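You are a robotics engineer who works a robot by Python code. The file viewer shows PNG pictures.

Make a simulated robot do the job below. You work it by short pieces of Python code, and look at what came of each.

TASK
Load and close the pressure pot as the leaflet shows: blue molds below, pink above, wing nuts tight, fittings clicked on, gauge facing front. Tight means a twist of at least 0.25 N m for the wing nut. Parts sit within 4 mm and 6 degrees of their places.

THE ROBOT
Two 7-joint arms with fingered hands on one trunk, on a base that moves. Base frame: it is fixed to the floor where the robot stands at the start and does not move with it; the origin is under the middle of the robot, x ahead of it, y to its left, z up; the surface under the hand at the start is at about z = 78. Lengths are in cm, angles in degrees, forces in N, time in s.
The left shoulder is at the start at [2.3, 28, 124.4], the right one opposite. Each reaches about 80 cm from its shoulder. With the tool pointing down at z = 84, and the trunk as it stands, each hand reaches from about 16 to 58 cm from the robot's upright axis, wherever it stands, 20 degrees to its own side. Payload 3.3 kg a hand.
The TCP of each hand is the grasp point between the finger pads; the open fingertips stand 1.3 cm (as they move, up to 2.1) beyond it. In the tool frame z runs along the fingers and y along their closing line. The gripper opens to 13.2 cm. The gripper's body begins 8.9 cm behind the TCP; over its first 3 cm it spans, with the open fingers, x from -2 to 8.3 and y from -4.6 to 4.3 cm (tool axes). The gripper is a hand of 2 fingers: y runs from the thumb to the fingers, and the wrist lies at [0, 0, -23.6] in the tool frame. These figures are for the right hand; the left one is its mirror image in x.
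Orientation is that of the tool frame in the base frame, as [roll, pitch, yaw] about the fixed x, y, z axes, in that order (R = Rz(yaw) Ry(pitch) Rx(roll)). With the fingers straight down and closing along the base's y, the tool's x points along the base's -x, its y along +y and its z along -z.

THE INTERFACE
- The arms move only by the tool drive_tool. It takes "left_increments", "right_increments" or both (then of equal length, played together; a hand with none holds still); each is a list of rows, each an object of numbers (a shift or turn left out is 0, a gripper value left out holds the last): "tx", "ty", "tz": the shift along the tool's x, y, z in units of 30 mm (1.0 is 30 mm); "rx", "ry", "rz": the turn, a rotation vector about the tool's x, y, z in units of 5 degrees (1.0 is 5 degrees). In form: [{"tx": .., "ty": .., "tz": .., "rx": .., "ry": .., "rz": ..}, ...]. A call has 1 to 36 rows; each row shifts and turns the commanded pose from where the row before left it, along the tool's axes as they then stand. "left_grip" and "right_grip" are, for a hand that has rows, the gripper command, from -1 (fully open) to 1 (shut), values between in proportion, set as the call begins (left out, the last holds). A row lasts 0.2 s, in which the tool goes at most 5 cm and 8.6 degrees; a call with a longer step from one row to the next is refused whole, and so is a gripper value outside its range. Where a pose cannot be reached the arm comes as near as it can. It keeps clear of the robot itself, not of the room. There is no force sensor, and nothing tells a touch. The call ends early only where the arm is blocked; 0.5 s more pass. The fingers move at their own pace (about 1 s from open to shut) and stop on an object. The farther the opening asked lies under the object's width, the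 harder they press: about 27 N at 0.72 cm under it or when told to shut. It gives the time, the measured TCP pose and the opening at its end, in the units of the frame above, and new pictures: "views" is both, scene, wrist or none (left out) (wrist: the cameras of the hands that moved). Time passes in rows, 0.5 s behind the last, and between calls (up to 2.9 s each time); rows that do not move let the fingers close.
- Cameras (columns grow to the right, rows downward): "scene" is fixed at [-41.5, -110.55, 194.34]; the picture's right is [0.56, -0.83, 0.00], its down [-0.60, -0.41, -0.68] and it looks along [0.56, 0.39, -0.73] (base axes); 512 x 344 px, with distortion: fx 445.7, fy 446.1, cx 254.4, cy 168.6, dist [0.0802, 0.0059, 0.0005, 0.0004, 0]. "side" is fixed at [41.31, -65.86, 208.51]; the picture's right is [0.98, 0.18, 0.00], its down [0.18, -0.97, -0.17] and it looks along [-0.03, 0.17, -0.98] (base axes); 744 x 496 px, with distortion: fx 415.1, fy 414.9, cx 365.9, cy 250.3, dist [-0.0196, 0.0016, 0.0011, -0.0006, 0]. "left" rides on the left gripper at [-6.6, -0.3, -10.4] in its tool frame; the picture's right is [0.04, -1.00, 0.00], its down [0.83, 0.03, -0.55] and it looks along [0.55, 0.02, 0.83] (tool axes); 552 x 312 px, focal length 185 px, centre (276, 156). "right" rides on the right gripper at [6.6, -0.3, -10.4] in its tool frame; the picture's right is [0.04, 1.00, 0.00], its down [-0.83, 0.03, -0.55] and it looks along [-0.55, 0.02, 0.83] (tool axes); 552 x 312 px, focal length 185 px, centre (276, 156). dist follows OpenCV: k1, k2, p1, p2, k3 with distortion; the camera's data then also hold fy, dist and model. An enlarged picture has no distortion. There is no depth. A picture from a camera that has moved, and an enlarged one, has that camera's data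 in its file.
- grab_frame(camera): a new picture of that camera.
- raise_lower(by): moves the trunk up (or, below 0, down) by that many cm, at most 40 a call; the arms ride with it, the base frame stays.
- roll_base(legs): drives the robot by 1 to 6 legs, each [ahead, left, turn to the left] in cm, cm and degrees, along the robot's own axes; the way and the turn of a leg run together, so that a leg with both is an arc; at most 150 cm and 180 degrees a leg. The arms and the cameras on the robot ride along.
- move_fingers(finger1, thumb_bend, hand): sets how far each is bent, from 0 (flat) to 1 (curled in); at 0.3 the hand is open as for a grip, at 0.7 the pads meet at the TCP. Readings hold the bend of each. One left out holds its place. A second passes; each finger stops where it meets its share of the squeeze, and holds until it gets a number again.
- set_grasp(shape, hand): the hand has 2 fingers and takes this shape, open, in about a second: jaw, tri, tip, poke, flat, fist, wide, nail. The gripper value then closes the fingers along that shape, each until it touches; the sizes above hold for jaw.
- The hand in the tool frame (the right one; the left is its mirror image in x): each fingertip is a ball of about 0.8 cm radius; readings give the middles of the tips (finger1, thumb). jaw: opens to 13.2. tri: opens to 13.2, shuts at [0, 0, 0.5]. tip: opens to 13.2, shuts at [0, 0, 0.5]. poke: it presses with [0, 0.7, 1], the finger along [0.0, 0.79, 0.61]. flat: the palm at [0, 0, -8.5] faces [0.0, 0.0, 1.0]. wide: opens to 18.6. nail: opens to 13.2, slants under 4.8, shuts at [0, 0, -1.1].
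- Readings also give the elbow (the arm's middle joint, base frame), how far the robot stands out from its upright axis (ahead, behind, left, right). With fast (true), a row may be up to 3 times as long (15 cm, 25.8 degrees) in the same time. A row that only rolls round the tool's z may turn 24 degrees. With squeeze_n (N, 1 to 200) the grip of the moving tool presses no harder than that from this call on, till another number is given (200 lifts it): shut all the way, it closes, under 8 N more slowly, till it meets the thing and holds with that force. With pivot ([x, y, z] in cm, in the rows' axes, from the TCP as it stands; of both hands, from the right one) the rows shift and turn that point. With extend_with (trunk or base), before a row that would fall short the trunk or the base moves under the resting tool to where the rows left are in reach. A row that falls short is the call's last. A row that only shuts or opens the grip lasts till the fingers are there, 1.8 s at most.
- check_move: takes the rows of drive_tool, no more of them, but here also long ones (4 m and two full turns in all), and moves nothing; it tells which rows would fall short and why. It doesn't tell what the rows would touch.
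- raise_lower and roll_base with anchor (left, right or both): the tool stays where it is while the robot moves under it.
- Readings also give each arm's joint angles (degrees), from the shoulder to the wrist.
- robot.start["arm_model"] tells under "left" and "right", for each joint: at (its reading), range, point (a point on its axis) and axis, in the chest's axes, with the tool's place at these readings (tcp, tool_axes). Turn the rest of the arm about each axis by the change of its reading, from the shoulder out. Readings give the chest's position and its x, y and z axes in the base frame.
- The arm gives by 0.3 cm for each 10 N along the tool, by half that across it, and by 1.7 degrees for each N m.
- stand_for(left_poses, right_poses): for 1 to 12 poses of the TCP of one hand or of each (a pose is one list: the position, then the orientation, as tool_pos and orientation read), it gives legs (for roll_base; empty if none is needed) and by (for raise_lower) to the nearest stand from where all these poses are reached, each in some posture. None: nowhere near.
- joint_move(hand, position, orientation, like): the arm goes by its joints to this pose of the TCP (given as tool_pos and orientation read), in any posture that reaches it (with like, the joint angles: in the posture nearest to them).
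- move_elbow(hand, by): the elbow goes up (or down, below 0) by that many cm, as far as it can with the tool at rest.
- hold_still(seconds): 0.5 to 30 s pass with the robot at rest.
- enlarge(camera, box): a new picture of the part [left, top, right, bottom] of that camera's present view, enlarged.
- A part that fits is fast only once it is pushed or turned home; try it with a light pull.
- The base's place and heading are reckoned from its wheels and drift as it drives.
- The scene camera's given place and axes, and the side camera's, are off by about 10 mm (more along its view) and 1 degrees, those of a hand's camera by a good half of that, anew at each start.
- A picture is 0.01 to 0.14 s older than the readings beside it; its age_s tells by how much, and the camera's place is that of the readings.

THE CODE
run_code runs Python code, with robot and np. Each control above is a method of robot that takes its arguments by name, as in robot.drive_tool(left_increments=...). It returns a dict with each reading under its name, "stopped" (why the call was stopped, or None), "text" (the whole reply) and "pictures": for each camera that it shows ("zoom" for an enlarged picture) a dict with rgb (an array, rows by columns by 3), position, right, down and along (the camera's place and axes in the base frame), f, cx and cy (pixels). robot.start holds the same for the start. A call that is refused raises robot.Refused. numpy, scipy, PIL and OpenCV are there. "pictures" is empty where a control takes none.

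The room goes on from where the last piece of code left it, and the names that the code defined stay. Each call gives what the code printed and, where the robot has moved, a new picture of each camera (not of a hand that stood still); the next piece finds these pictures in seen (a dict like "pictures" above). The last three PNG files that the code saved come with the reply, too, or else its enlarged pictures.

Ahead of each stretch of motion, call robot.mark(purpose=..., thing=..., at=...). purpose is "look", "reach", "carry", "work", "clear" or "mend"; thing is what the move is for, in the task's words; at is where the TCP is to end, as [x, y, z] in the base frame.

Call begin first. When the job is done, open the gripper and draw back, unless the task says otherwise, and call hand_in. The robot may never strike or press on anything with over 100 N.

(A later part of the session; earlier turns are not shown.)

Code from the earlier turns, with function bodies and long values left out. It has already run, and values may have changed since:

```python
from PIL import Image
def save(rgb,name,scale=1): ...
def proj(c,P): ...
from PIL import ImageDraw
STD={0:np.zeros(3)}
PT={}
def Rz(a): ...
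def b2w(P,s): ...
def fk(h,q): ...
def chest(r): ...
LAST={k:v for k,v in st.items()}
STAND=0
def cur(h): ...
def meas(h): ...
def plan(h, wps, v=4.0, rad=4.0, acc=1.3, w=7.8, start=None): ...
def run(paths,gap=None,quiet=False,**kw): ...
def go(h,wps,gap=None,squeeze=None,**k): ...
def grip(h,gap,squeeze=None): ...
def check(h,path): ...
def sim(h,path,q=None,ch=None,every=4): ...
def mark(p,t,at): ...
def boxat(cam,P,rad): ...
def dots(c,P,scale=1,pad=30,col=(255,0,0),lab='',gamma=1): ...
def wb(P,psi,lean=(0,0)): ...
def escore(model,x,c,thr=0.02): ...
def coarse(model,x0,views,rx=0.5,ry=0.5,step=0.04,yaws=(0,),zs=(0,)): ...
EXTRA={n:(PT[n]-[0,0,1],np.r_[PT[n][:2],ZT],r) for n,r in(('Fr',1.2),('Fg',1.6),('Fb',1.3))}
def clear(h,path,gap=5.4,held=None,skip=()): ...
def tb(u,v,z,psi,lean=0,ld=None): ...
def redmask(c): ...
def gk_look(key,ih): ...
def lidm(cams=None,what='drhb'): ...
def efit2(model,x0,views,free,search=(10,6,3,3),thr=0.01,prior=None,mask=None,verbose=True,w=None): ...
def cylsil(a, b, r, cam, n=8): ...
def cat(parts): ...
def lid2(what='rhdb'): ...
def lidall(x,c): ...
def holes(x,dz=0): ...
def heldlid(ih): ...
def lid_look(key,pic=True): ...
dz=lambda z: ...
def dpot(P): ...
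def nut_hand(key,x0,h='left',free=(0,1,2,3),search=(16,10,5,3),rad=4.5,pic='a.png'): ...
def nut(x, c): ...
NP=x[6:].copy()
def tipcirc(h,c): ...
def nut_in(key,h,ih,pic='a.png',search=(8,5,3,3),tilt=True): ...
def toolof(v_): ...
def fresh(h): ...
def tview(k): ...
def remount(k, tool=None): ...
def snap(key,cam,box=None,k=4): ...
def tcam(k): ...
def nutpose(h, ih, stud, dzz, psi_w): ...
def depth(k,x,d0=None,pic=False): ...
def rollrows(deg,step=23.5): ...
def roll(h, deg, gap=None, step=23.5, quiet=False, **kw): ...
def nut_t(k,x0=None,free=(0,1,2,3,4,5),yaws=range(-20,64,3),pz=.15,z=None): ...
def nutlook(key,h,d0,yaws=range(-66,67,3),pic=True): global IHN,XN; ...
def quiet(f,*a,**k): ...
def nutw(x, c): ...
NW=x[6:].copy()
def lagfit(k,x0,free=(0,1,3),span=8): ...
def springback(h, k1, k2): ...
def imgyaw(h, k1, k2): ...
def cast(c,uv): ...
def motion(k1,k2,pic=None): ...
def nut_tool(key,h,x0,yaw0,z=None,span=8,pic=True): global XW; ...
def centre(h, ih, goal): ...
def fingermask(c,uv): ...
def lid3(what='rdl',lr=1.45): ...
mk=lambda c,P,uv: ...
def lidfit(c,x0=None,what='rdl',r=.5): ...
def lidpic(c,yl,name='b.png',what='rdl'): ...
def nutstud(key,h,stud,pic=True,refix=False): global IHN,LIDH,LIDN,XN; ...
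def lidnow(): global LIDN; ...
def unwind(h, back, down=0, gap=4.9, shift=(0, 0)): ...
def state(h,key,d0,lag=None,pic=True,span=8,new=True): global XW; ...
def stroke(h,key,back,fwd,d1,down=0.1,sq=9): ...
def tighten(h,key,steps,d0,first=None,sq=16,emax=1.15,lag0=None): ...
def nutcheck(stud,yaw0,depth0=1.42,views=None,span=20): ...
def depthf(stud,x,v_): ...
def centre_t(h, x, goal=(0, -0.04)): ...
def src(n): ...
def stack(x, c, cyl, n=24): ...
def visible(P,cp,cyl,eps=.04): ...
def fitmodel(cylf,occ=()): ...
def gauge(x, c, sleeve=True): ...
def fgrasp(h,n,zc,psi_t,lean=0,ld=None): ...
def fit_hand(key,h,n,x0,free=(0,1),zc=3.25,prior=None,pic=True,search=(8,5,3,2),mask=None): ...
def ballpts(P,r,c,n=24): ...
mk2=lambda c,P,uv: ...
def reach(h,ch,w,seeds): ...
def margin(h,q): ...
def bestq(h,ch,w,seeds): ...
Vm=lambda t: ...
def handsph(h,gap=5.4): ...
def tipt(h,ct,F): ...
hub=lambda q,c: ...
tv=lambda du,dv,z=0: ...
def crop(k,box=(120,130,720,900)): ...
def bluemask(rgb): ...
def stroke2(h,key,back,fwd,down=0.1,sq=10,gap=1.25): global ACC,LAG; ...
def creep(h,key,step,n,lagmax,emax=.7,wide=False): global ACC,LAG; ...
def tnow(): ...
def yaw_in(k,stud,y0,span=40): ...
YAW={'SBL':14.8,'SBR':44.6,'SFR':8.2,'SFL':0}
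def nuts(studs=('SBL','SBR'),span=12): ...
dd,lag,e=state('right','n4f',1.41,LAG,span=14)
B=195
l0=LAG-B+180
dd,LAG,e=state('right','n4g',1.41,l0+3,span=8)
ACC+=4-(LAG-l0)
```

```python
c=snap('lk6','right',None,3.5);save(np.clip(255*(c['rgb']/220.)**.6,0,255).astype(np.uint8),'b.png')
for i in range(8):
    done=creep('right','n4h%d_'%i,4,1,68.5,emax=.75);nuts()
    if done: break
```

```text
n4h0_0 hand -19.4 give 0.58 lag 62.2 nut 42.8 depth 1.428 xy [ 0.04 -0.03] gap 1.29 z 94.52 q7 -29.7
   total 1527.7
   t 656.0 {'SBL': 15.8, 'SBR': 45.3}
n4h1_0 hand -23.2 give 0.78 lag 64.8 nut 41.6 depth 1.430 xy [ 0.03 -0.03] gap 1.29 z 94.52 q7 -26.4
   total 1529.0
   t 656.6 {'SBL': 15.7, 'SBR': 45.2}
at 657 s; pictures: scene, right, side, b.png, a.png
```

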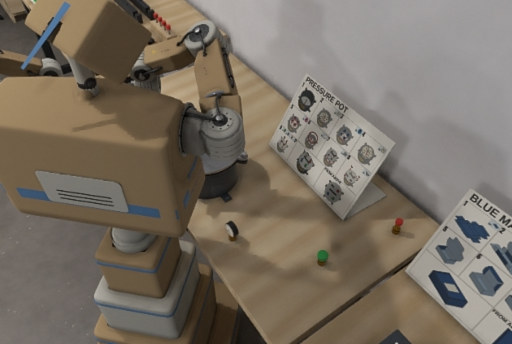

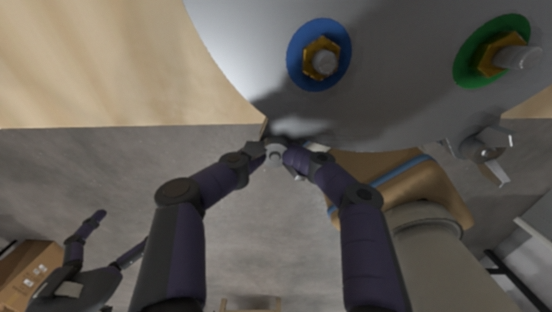

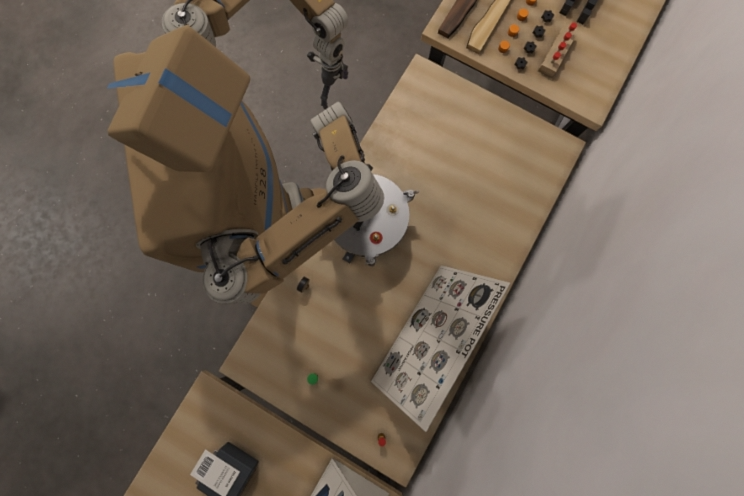

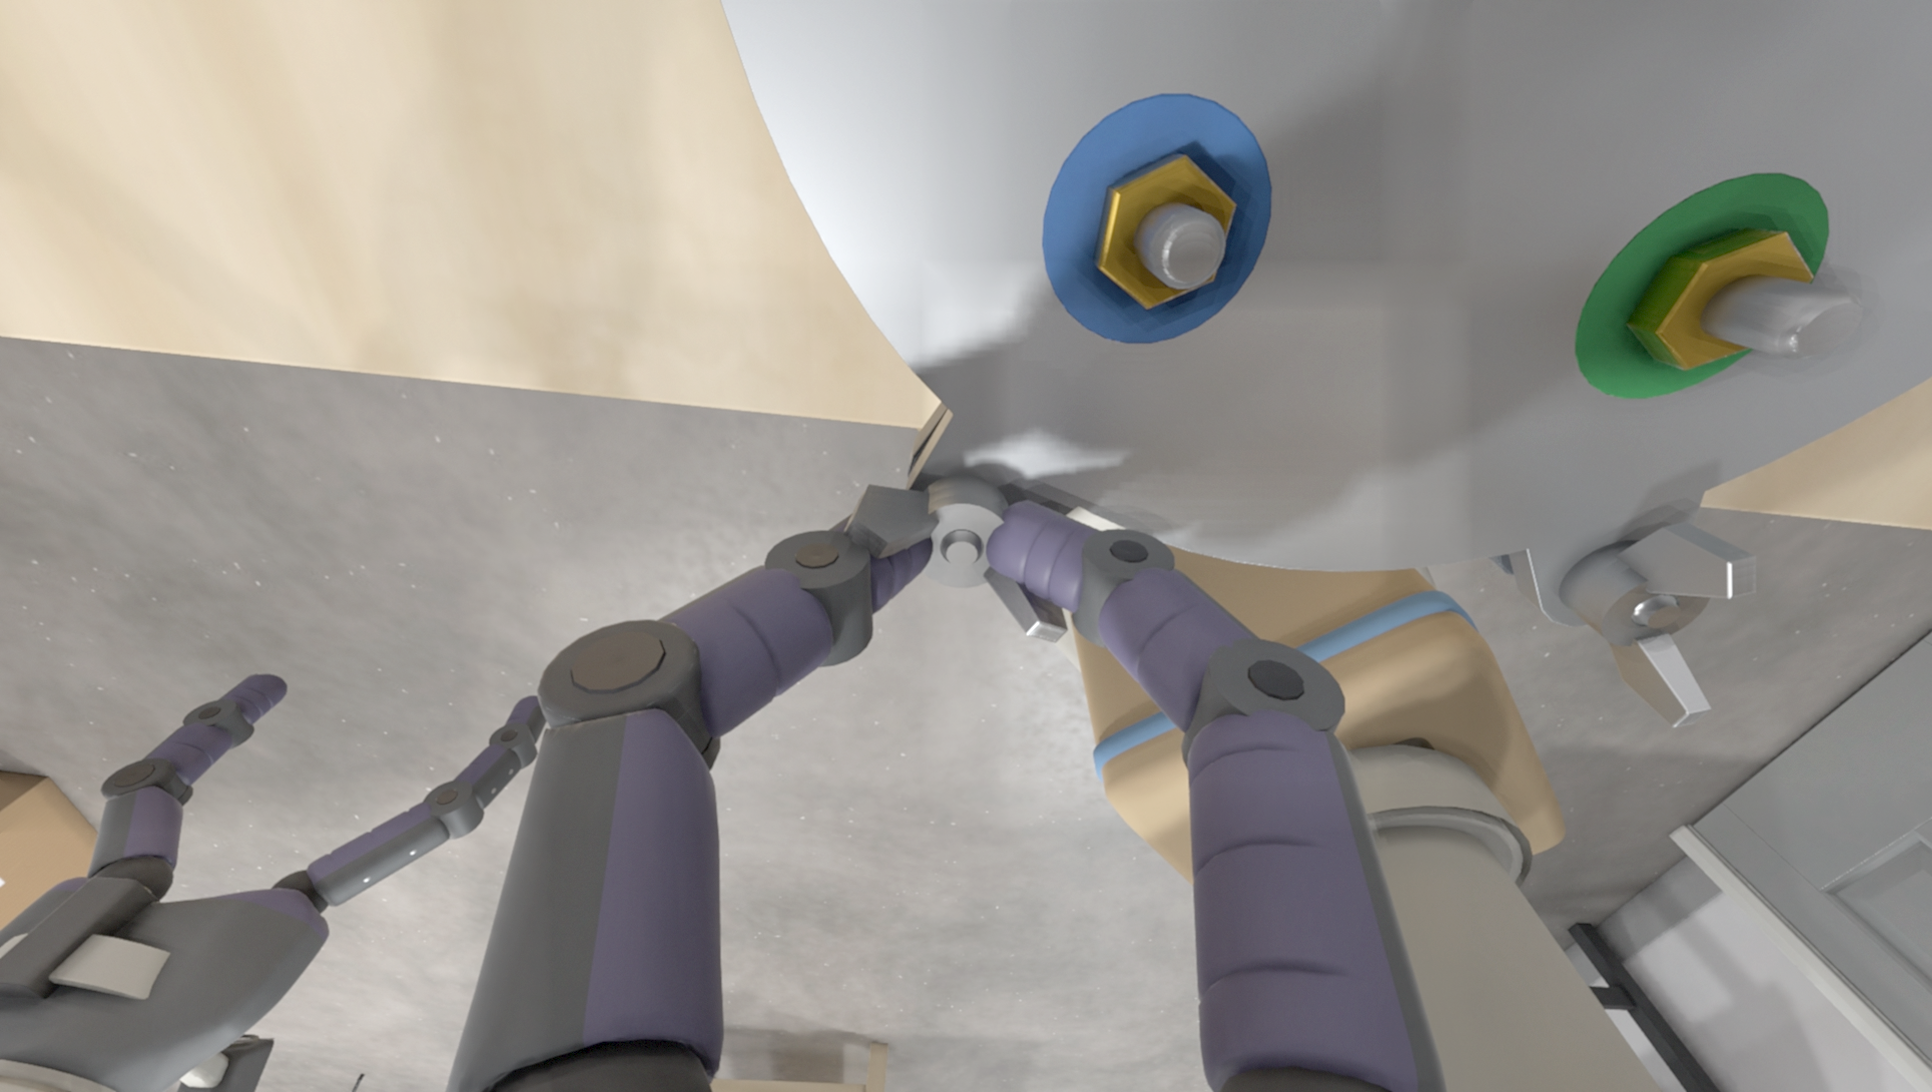

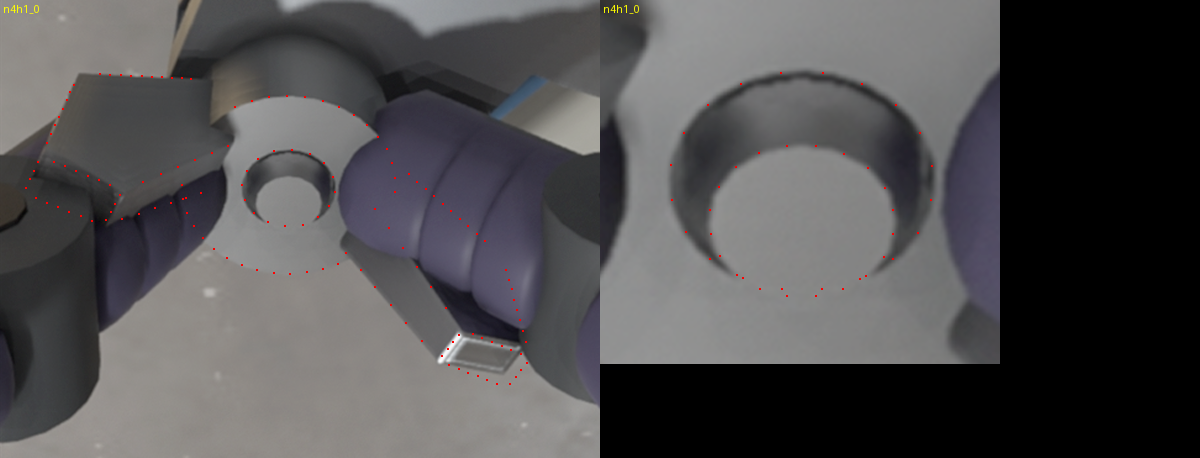

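```python
creep('right','n4i',3,1,68.5,emax=.75)
snap('t7','right',None,4)
mark('clear','wing nut',cur('right')+dz(5))
grip('right',4.9)
snap('t8','right',None,4);motion('t7','t8')
dd,lag,e=state('right','n4j',1.42,LAG,span=10);nuts()
YAW['SFL']=(meas('right')[3]+lag+STD[STAND][2])%180;print('nut world yaw',YAW['SFL'])
y,im=yaw_in('t8','SFR',8,15);print('SFR',y)
```

```text
n4i0 hand -26.1 give 0.88 lag 65.0 nut 38.9 depth 1.427 xy [ 0.03 -0.03] gap 1.29 z 94.51 q7 -23.6
   total 1531.9
right t 658.9 meas [ 26.65 -24.52  94.45 -27.1    0.18   0.13] err [-0.08 -0.06 -0.09 -0.12  0.18  0.13] gap 4.9 q [102.2, -15.5, -110.6, 90.6, -66.1, 11.0, -22.8] elb [34.03, -42.18, 132.5]
 tips [[0.06, 3.3, 0.52], [-0.06, -3.25, 0.48]] bend [0.55, 0.55]
turn [-0.17  0.17 -1.14] +- 0.0 shift [ 0.04 -0.17  0.01] n [ 31   1   0 157] med 0.53
n4j hand -27.1 give -0.12 lag 66.0 nut 38.9 depth 1.406 xy [ 0.09 -0.04] gap 4.9 z 94.45 q7 -22.8
   t 658.9 {'SBL': 15.7, 'SBR': 45.2}
nut world yaw 38.84618469404618
SFR 8.643371314965128
at 659 s; pictures: scene, right, side, a.png
```

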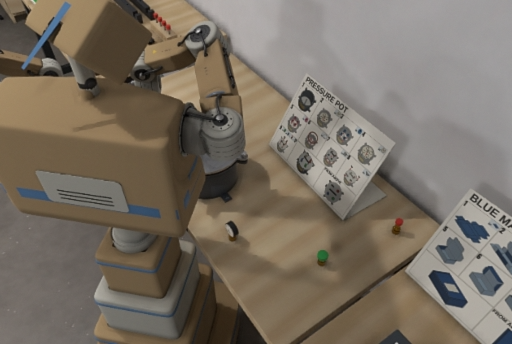

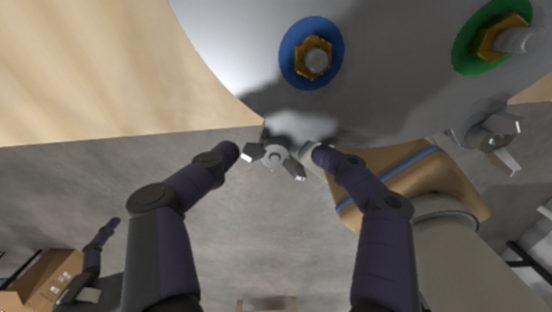

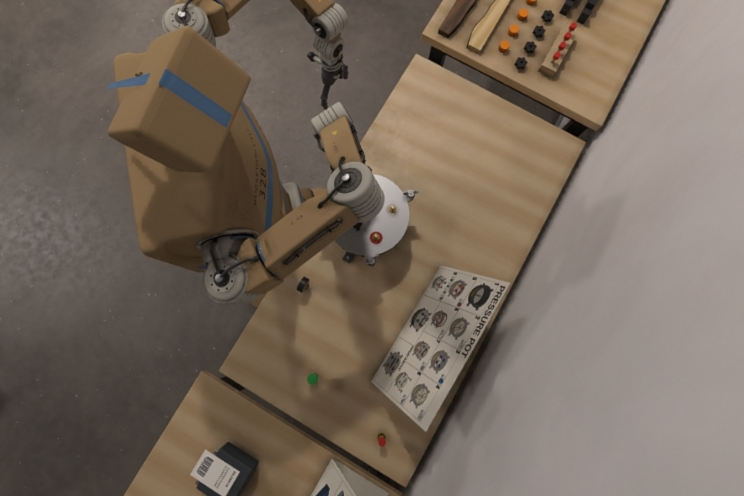

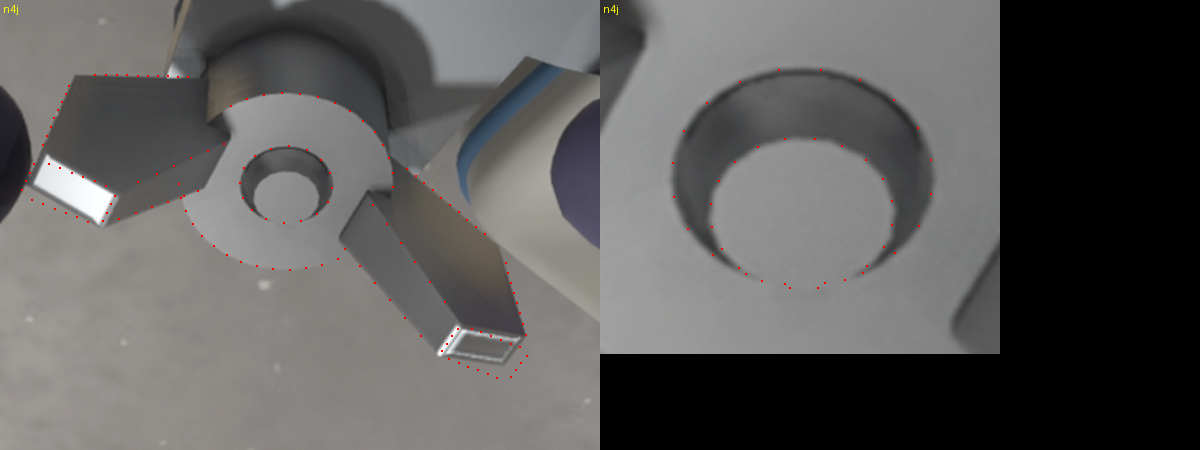

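```python
YAW['SFR']=8.6
EXTRA['nutFL']=(PT['SFL']-[0,0,.2],PT['SFL']-[0,0,.1],2.6)
SH=np.array([-.12,-.08,0])   # right-hand offset seen at the studs
c0=cur('right');G=wb(np.r_[PT['SBL'][:2],94.55]+SH,YAW['SBL']-55);H=G+dz(3.4)
pa=plan('right',[c0+dz(5),tb(-2,13.5,101,-13),H+dz(1.8),H],v=4.0);full=np.vstack([pa,plan('right',[G],start=H)])
q=sim('right',full,every=3);r=check('right',full);clear('right',pa[3:],4.9)
assert 'every row' in r['text']
mark('mend','wing nut',G)
run({'right':pa})
def nut_hand(key,stud,h='right',z=93.18):
    c=snap(key,h,[215,60,345,215],6);x=np.r_[(PT[stud]+SH)[:2],z,YAW[stud],0,0,NW]
    x=coarse(lambda q:nutw(q,c),x,[c],rx=.5,ry=.5,step=.07,yaws=(-4,0,4));x=efit2(nutw,x,[c],[0,1,3],search=(6,4,3,2),thr=.006,verbose=False)
    print(key,'offset',(x[:2]-PT[stud][:2]).round(2),'yaw',x[3].round(1));dots(c,nutw(x,c)[0],600,pad=90,gamma=.8).save('a.png');return x
x=nut_hand('n50','SBL')
```

```text
0 [ 26.7 -24.5  95.4 -27.    0.    0. ] [ 103.  -15. -110.   91.  -66.   12.  -23.] 0.01 elbow [ 34. -42. 133.]
3 [ 32.1 -23.2 100.2 -29.8   0.    0. ] [ 109.  -13. -110.   81.  -69.   22.  -32.] 0.01 elbow [ 34. -43. 136.]
6 [ 42.8 -25.  100.3 -36.5   0.    0. ] [ 108.  -10. -121.   62.  -67.   31.  -46.] 0.01 elbow [ 35. -44. 135.]
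9 [ 46.5 -27.4  98.  -39.3   0.    0. ] [ 105.   -7. -125.   58.  -65.   31.  -49.] 0.01 elbow [ 37. -46. 133.]
12 [ 46.5 -27.4  94.6 -39.3   0.    0. ] [ 100.   -8. -126.   56.  -62.   28.  -49.] 0.01 elbow [ 37. -45. 131.]
check 13 every row is in reach
right fingertips at the last pose, as now bent (base frame): [[44.4, -30.1, 93.9], [48.6, -24.9, 93.9]]
clear {'pot': (2.7, 1, [8.0, 11.0, 98.0]), 'handle': (2.7, 1, [-0.0, 13.0, 101.0]), 'nutBL': (0.8, 0, [8.0, 11.0, 98.0]), 'nutFL': (3.2, 1, [-7.0, 10.0, 100.0])}
right t 661.4 meas [ 46.56 -27.45  98.   -39.1    0.22  -0.05] err [ 0.04 -0.    0.05  0.2   0.22 -0.05] gap 4.89 q [104.7, -6.4, -123.5, 59.1, -65.9, 29.7, -49.4] elb [37.1, -46.07, 133.56]
n50 offset [-0.28  0.13] yaw 15.7
at 661 s; pictures: scene, right, side, a.png
```

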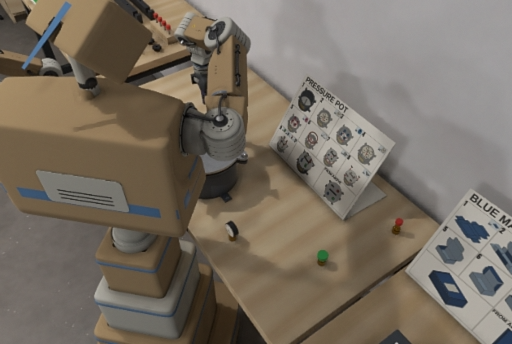

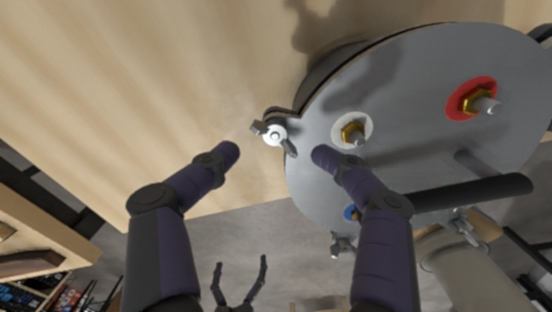

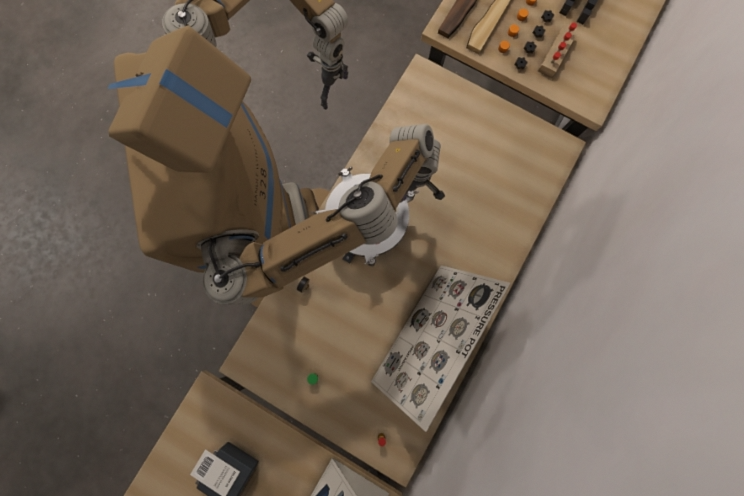

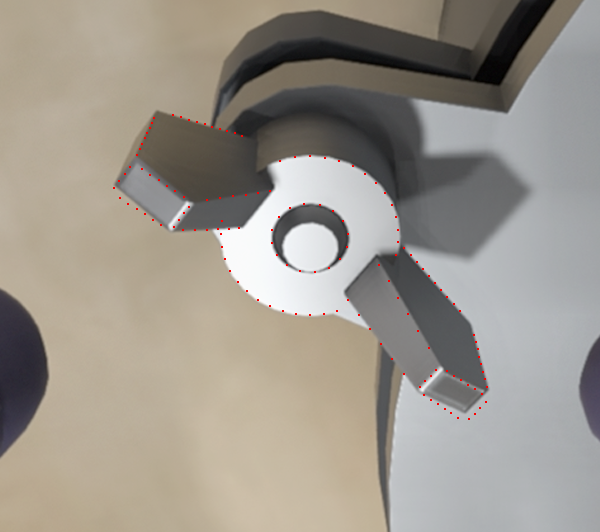

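```python
G=wb(np.r_[x[:2]+[.04,-.03],94.53],YAW['SBL']-55)
go('right',[G+dz(2.3),G],v=1.6)
XW=np.r_[0,0,-1.35,55,0,0,NW];dd,LAG,e=state('right','n51',1.39,55,span=6)
```

```text
right t 662.5 meas [ 46.48 -27.29  94.56 -39.1    0.2    0.09] err [ 0.08 -0.02  0.03  0.2   0.2   0.09] gap 4.9 q [100.2, -7.5, -125.1, 56.8, -63.4, 27.3, -49.2] elb [36.72, -45.49, 131.15]
n51 hand -39.1 give 0.20 lag 54.9 nut 15.8 depth 1.446 xy [ 0.01 -0.02] gap 4.9 z 94.56 q7 -49.2
at 663 s; pictures: scene, right, side, a.png
```

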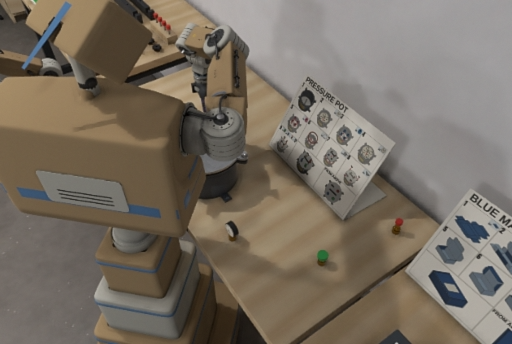

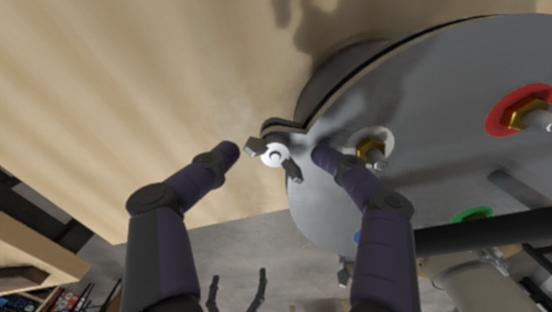

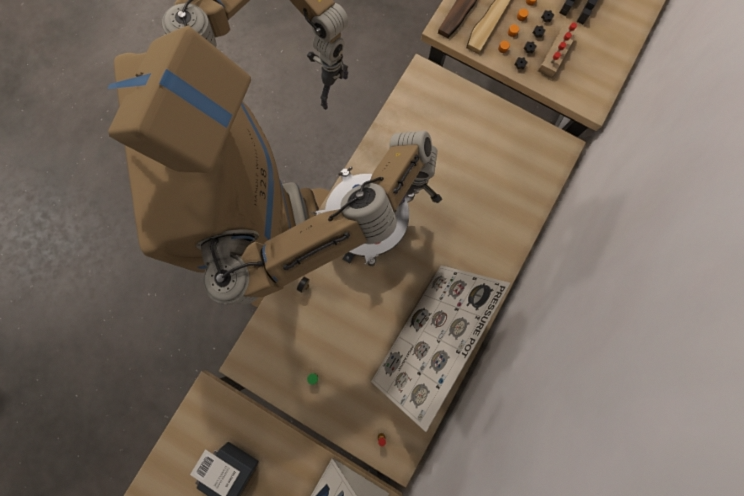

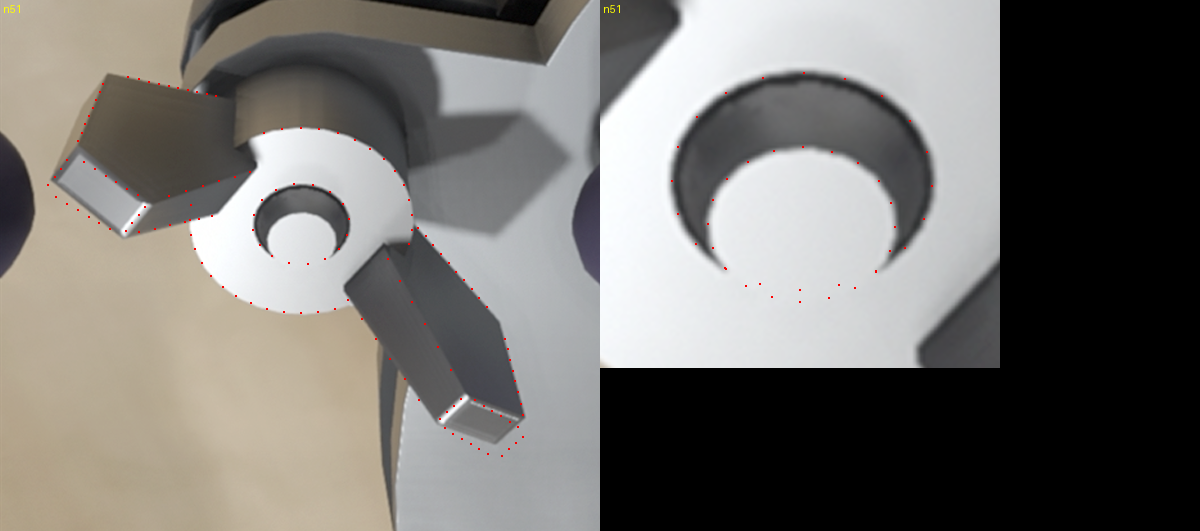

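```python
ACC=1500;l0=LAG
mark('work','wing nut',G)
roll('right',5,gap=0,squeeze_n=13,quiet=True)
dd,LAG,e=state('right','n52',1.44,l0+3,span=8);ACC+=5-(LAG-l0);print(ACC)
for i in range(14):
    if e>.95 or LAG>66: break
    roll('right',4,quiet=True);l0=LAG;dd,LAG,e=state('right','n53_%d'%i,1.44,LAG+2,span=5);ACC+=4-(LAG-l0);print('  ',round(ACC,1))
nuts(('SBR','SFL'))
```

```text
n52 hand -44.1 give 0.20 lag 60.1 nut 16.0 depth 1.445 xy [-0.02  0.08] gap 1.01 z 94.42 q7 -45.1
1499.743457155356
n53_0 hand -47.9 give 0.40 lag 64.0 nut 16.1 depth 1.438 xy [-0.01  0.07] gap 1.0 z 94.4 q7 -42.0
   1499.9
n53_1 hand -51.4 give 0.90 lag 67.5 nut 16.1 depth 1.444 xy [-0.01  0.06] gap 1.0 z 94.39 q7 -39.1
   1500.4
   t 666.3 {'SBR': 45.2, 'SFL': 39.4}
at 666 s; pictures: scene, right, side, a.png
```

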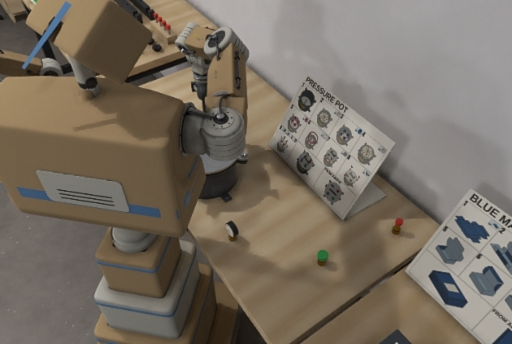

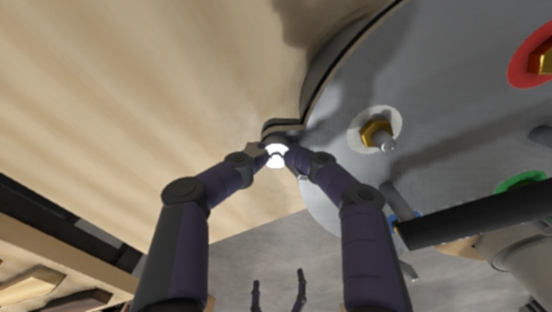

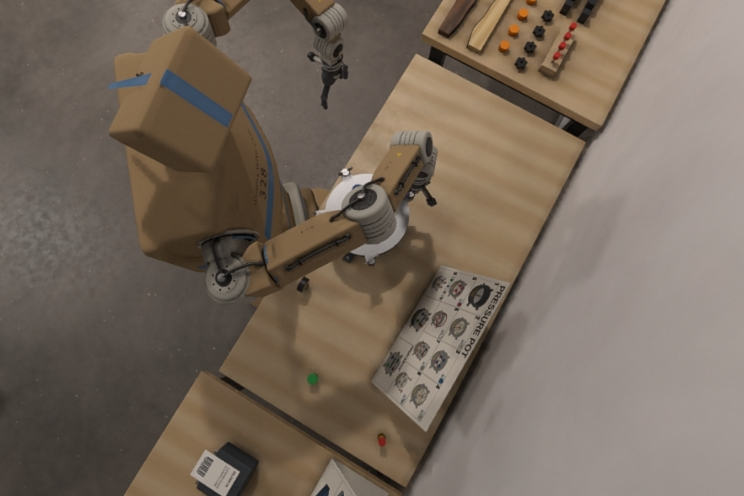

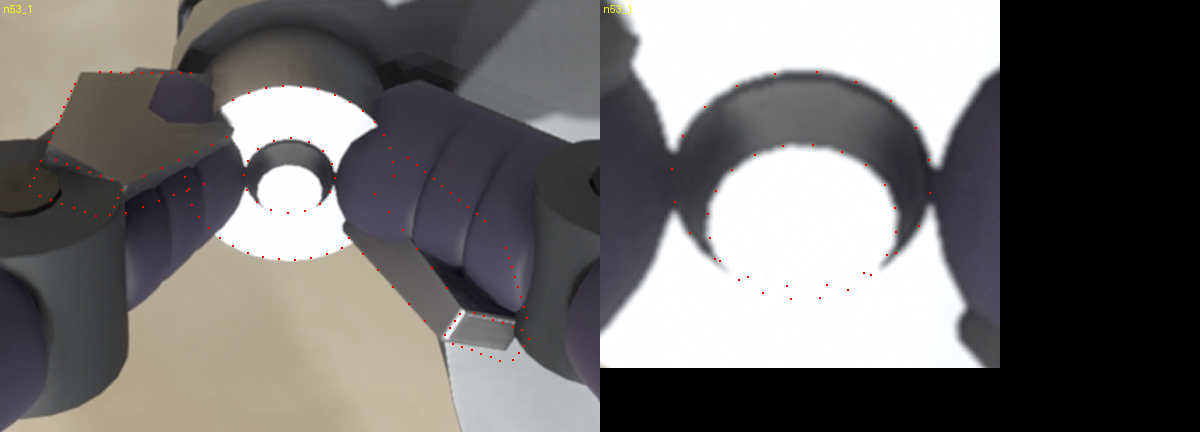

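```python
snap('t9','right',None,4)
mark('clear','wing nut',cur('right')+dz(5))
grip('right',4.9)
snap('t10','right',None,4);motion('t9','t10')
dd,lag,e=state('right','n54',1.44,LAG,span=10);nuts(('SBR','SFL'))
YAW['SBL']=(meas('right')[3]+lag+STD[STAND][2]+90)%180-90;print('nut world yaw',YAW['SBL'])
```

```text
right t 668.0 meas [ 46.46 -27.31  94.47 -52.1    0.19   0.4 ] err [ 0.06 -0.04 -0.06  0.2   0.19  0.4 ] gap 4.96 q [98.8, -7.6, -122.3, 54.5, -66.7, 25.6, -39.0] elb [36.85, -45.65, 130.79]
 tips [[0.07, 3.29, 0.54], [-0.07, -3.23, 0.58]] bend [0.55, 0.55]
turn [-0.07  0.23 -0.58] +- 0.01 shift [-0.03 -0.05  0.08] n [38  2  0 73] med 1.57
n54 hand -52.1 give 0.20 lag 66.6 nut 14.5 depth 1.447 xy [-0.01  0.03] gap 4.96 z 94.47 q7 -39.0
   t 668.0 {'SBR': 45.2, 'SFL': 39.5}
nut world yaw 14.481331829868466
at 668 s; pictures: scene, right, side, a.png
```

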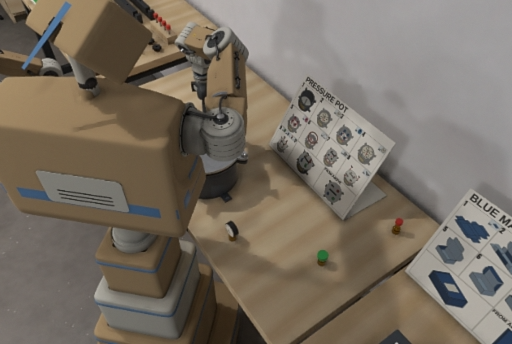

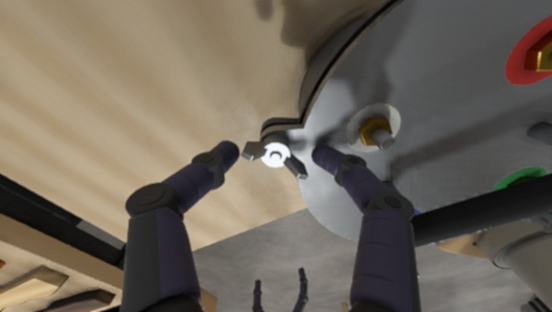

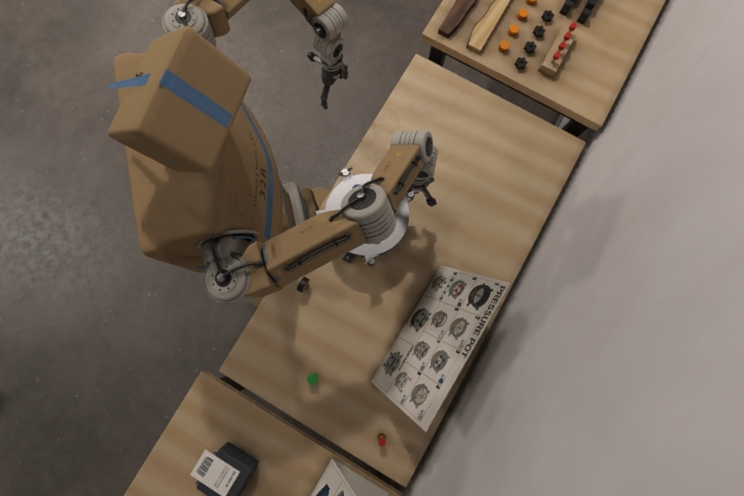

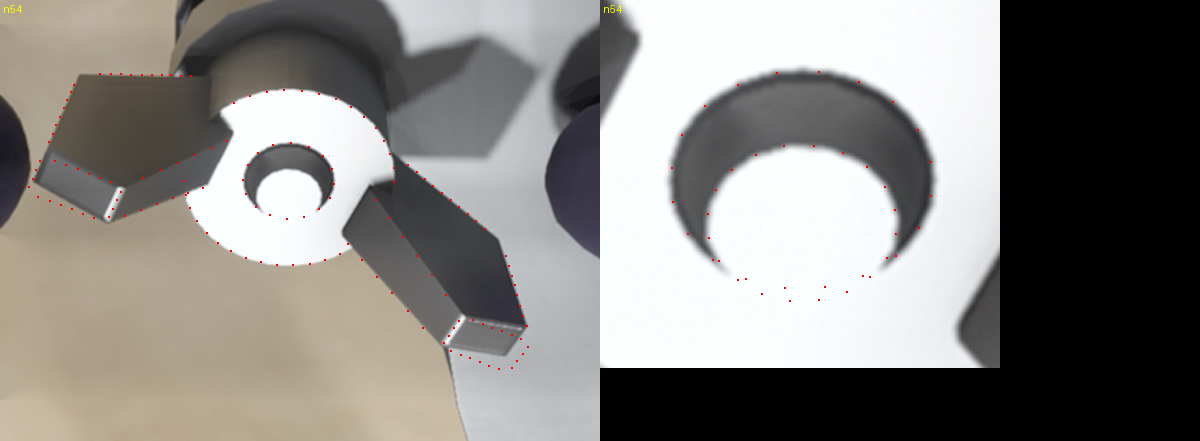

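```python
c0=cur('right')
for psi in(YAW['SFR']-55,YAW['SFR']-55+180,YAW['SFR']-55-180):
    G=wb(np.r_[PT['SFR'][:2],94.55]+SH,psi);H=G+dz(3.4)
    mid=tb(-2,2,102,0);mid[3]=(c0[3]+psi)/2
    pa=plan('right',[c0+dz(6),mid,H+dz(2.5),H,G],v=4.0)
    q=sim('right',pa,every=0);print(psi,q.round(0));r=check('right',pa)
```

```text
-46.4 [  97.   -1. -104.  133.  -76.   -5.   22.]
check 13 every row is in reach
right fingertips at the last pose, as now bent (base frame): [[19.2, -40.5, 94.0], [24.0, -35.9, 94.0]]
133.6 [ 114.   -8. -120.  133.  -50.   -3. -156.]
check 29 every row is in reach
right fingertips at the last pose, as now bent (base frame): [[24.0, -35.9, 93.9], [19.2, -40.5, 93.9]]
-226.4 [ 81.  13. -91. 120. -84.  -1. 169.]
check 28 right hand would fall short: row 23, 24, 25, 26 (row 23: joint 5, 7 at its end (1 is at the shoulder); short by 0.8 cm and 5.0 degrees; another posture of the arm reaches the last pose; with extend_with the robot looks for a place from which the rows are in reach)
right fingertips at the last pose, as now bent (base frame): [[24.0, -35.9, 93.9], [19.3, -40.5, 94.0]]
at 668 s; pictures: scene, side
```

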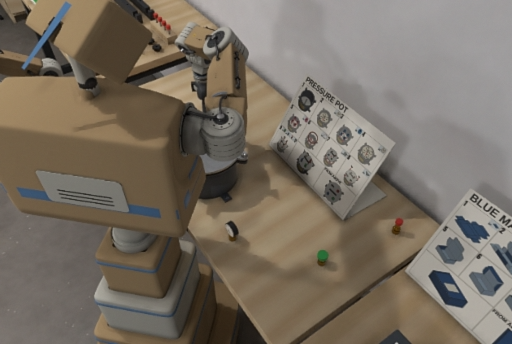

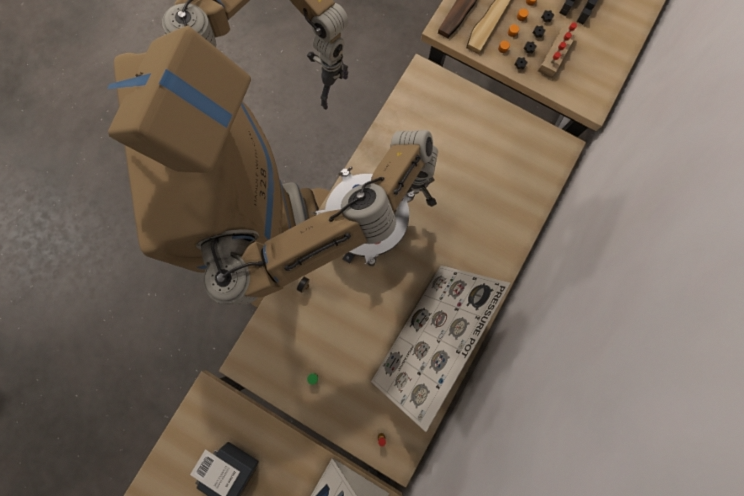

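```python
c=snap('ch1','side',[180,90,400,300],5);X,Y,Hh=LAST['robot x, y, heading']
def lw(x,y,z): return b2w(np.array([X,Y,0])+Rz(Hh)@np.array([x,y,z]),STAND)
im=Image.fromarray((255*(c['rgb']/255.)**.75).astype(np.uint8));d=ImageDraw.Draw(im)
for z,col in((110,(255,0,0)),(120,(0,255,0)),(130,(0,255,255))):
    for x_ in(10,12,14,16):
        uv=proj(c,np.array([lw(x_,y_,z) for y_ in(-20,-9,0,20)]));d.line([tuple(p) for p in uv],fill=col);d.text(tuple(uv[-1]),str(x_),fill=col);d.ellipse([uv[1,0]-3,uv[1,1]-3,uv[1,0]+3,uv[1,1]+3],outline=col)
im.save('a.png')
G=wb(np.r_[PT['SFR'][:2],94.55]+SH,YAW['SFR']-55)
for zz in(0,3.4,6):
    pa=plan('right',[c0+dz(6),tb(-2,2,102,-28),G+dz(6),G+dz(zz)],v=4.0);q=sim('right',pa,every=0);cp,cR=chest(LAST);P=fk('right',q)[2];print(((cp+P@cR.T-[X,Y,0])@Rz(Hh)).round(1)[3:].tolist())
```

```text
[[31.3, -24.3, 130.5], [20.3, -8.5, 125.2], [19.8, -8.9, 118.2], [19.8, -8.9, 112.7]]
[[31.0, -24.8, 133.4], [19.6, -9.1, 128.7], [19.8, -8.9, 121.6], [19.8, -8.9, 116.1]]
[[30.6, -25.4, 135.6], [19.2, -9.6, 131.2], [19.8, -8.9, 124.2], [19.8, -8.9, 118.7]]
at 668 s; pictures: a.png
```

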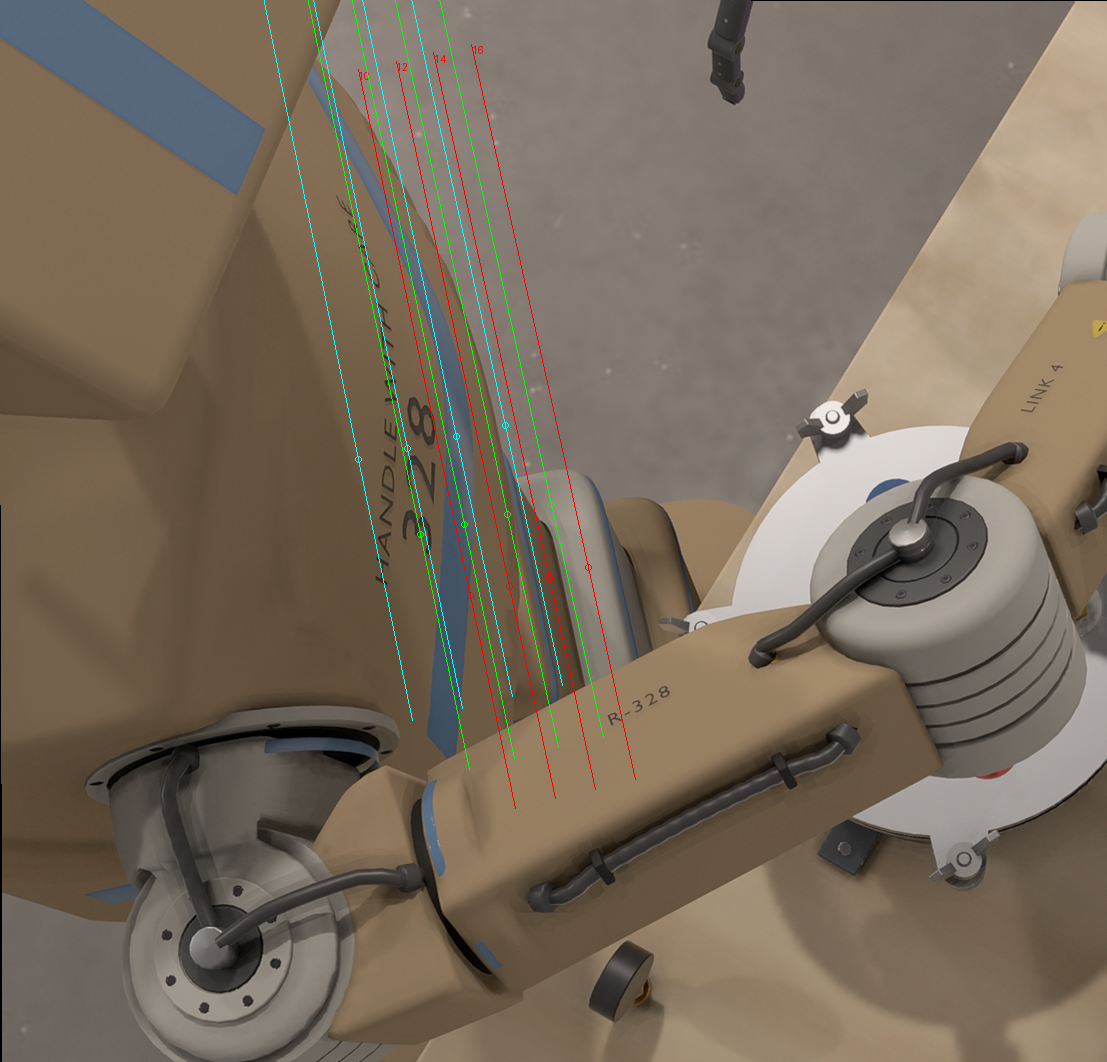

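```python
H=G+dz(3.2)
pa=plan('right',[c0+dz(6),tb(-1,3,102.2,-28),tb(-8,-4.5,101.5,-27),H+dz(1.5),H],v=4.0);full=np.vstack([pa,plan('right',[G],start=H)])
r=check('right',full);clear('right',pa[3:],4.9);assert 'every row' in r['text']
mark('reach','wing nut',G)
run({'right':pa})
x=nut_hand('n60','SFR')
sd=snap('ch2','side',[220,130,400,300],5);save((255*(sd['rgb']/255.)**.75).astype(np.uint8),'b.png')
```

```text
check 15 every row is in reach
right fingertips at the last pose, as now bent (base frame): [[19.2, -40.5, 94.0], [24.0, -35.9, 94.0]]
clear {'pot': (2.8, 0, [-12.0, -7.0, 98.0]), 'handle': (1.7, 1, [2.0, 6.0, 102.0]), 'nutBL': (3.0, 0, [5.0, 8.0, 101.0]), 'nutFR': (0.7, 0, [-12.0, -7.0, 98.0])}
right t 670.7 meas [ 21.64 -38.17  97.68 -46.5    0.01   0.28] err [-0.04  0.01 -0.07 -0.12  0.01  0.28] gap 4.92 q [108.3, -2.3, -105.0, 135.1, -66.7, 2.0, 25.7] elb [37.3, -47.86, 136.49]
n60 offset [-0.19 -0.08] yaw 6.3
at 671 s; pictures: scene, right, side, a.png, b.png
```

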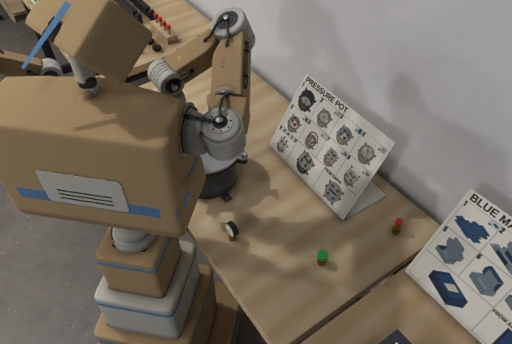

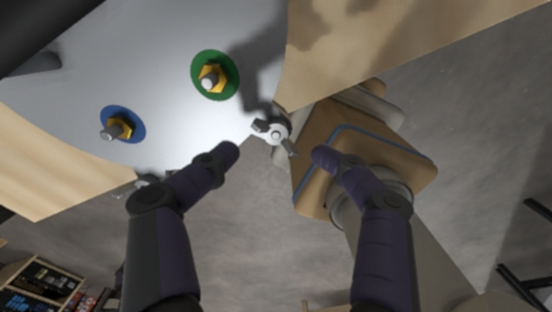

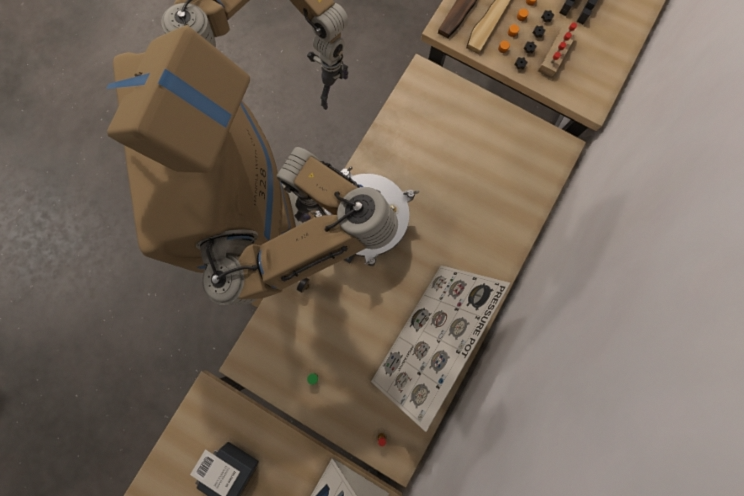

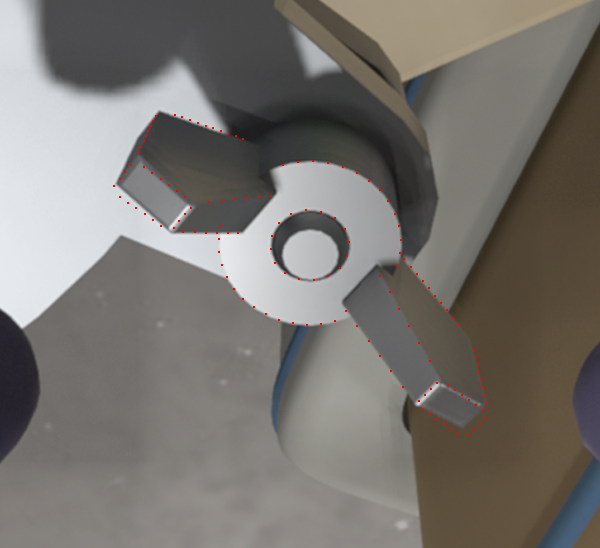

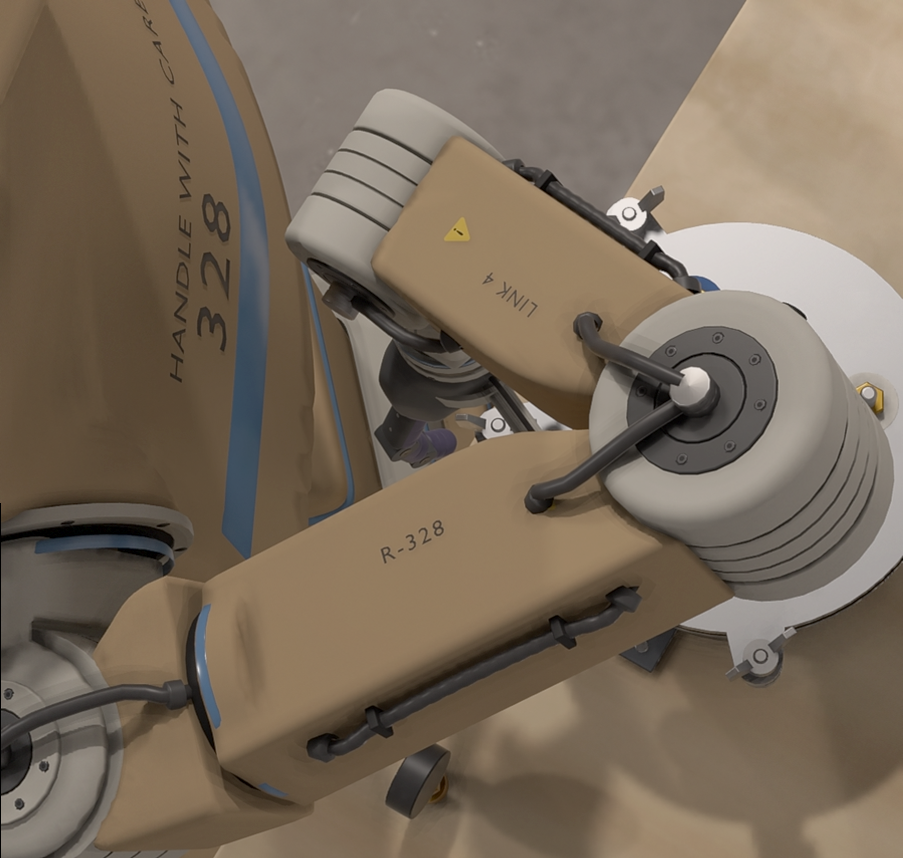

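```python
c=snap('lk7','right',None,3.5);save(np.clip(255*(c['rgb']/220.)**.6,0,255).astype(np.uint8),'b.png')
YAW['SFR']=x[3]
G=wb(np.r_[x[:2]+[.03,-.03],94.53],YAW['SFR']-55)
go('right',[G+dz(2.2),G],v=1.6)
XW=np.r_[0,0,-1.35,55,0,0,NW];dd,LAG,e0=state('right','n61',1.41,55,span=6)
```

```text
right t 671.8 meas [ 21.68 -38.16  94.55 -48.5   -0.12   0.29] err [ 0.04  0.06  0.02  0.17 -0.12  0.29] gap 4.92 q [102.9, -4.0, -109.9, 132.5, -66.6, -4.2, 25.6] elb [37.44, -46.79, 133.23]
n61 hand -48.5 give 0.17 lag 55.1 nut 6.6 depth 1.397 xy [ 0.02 -0.03] gap 4.92 z 94.55 q7 25.6
at 672 s; pictures: scene, right, side, b.png, a.png
```

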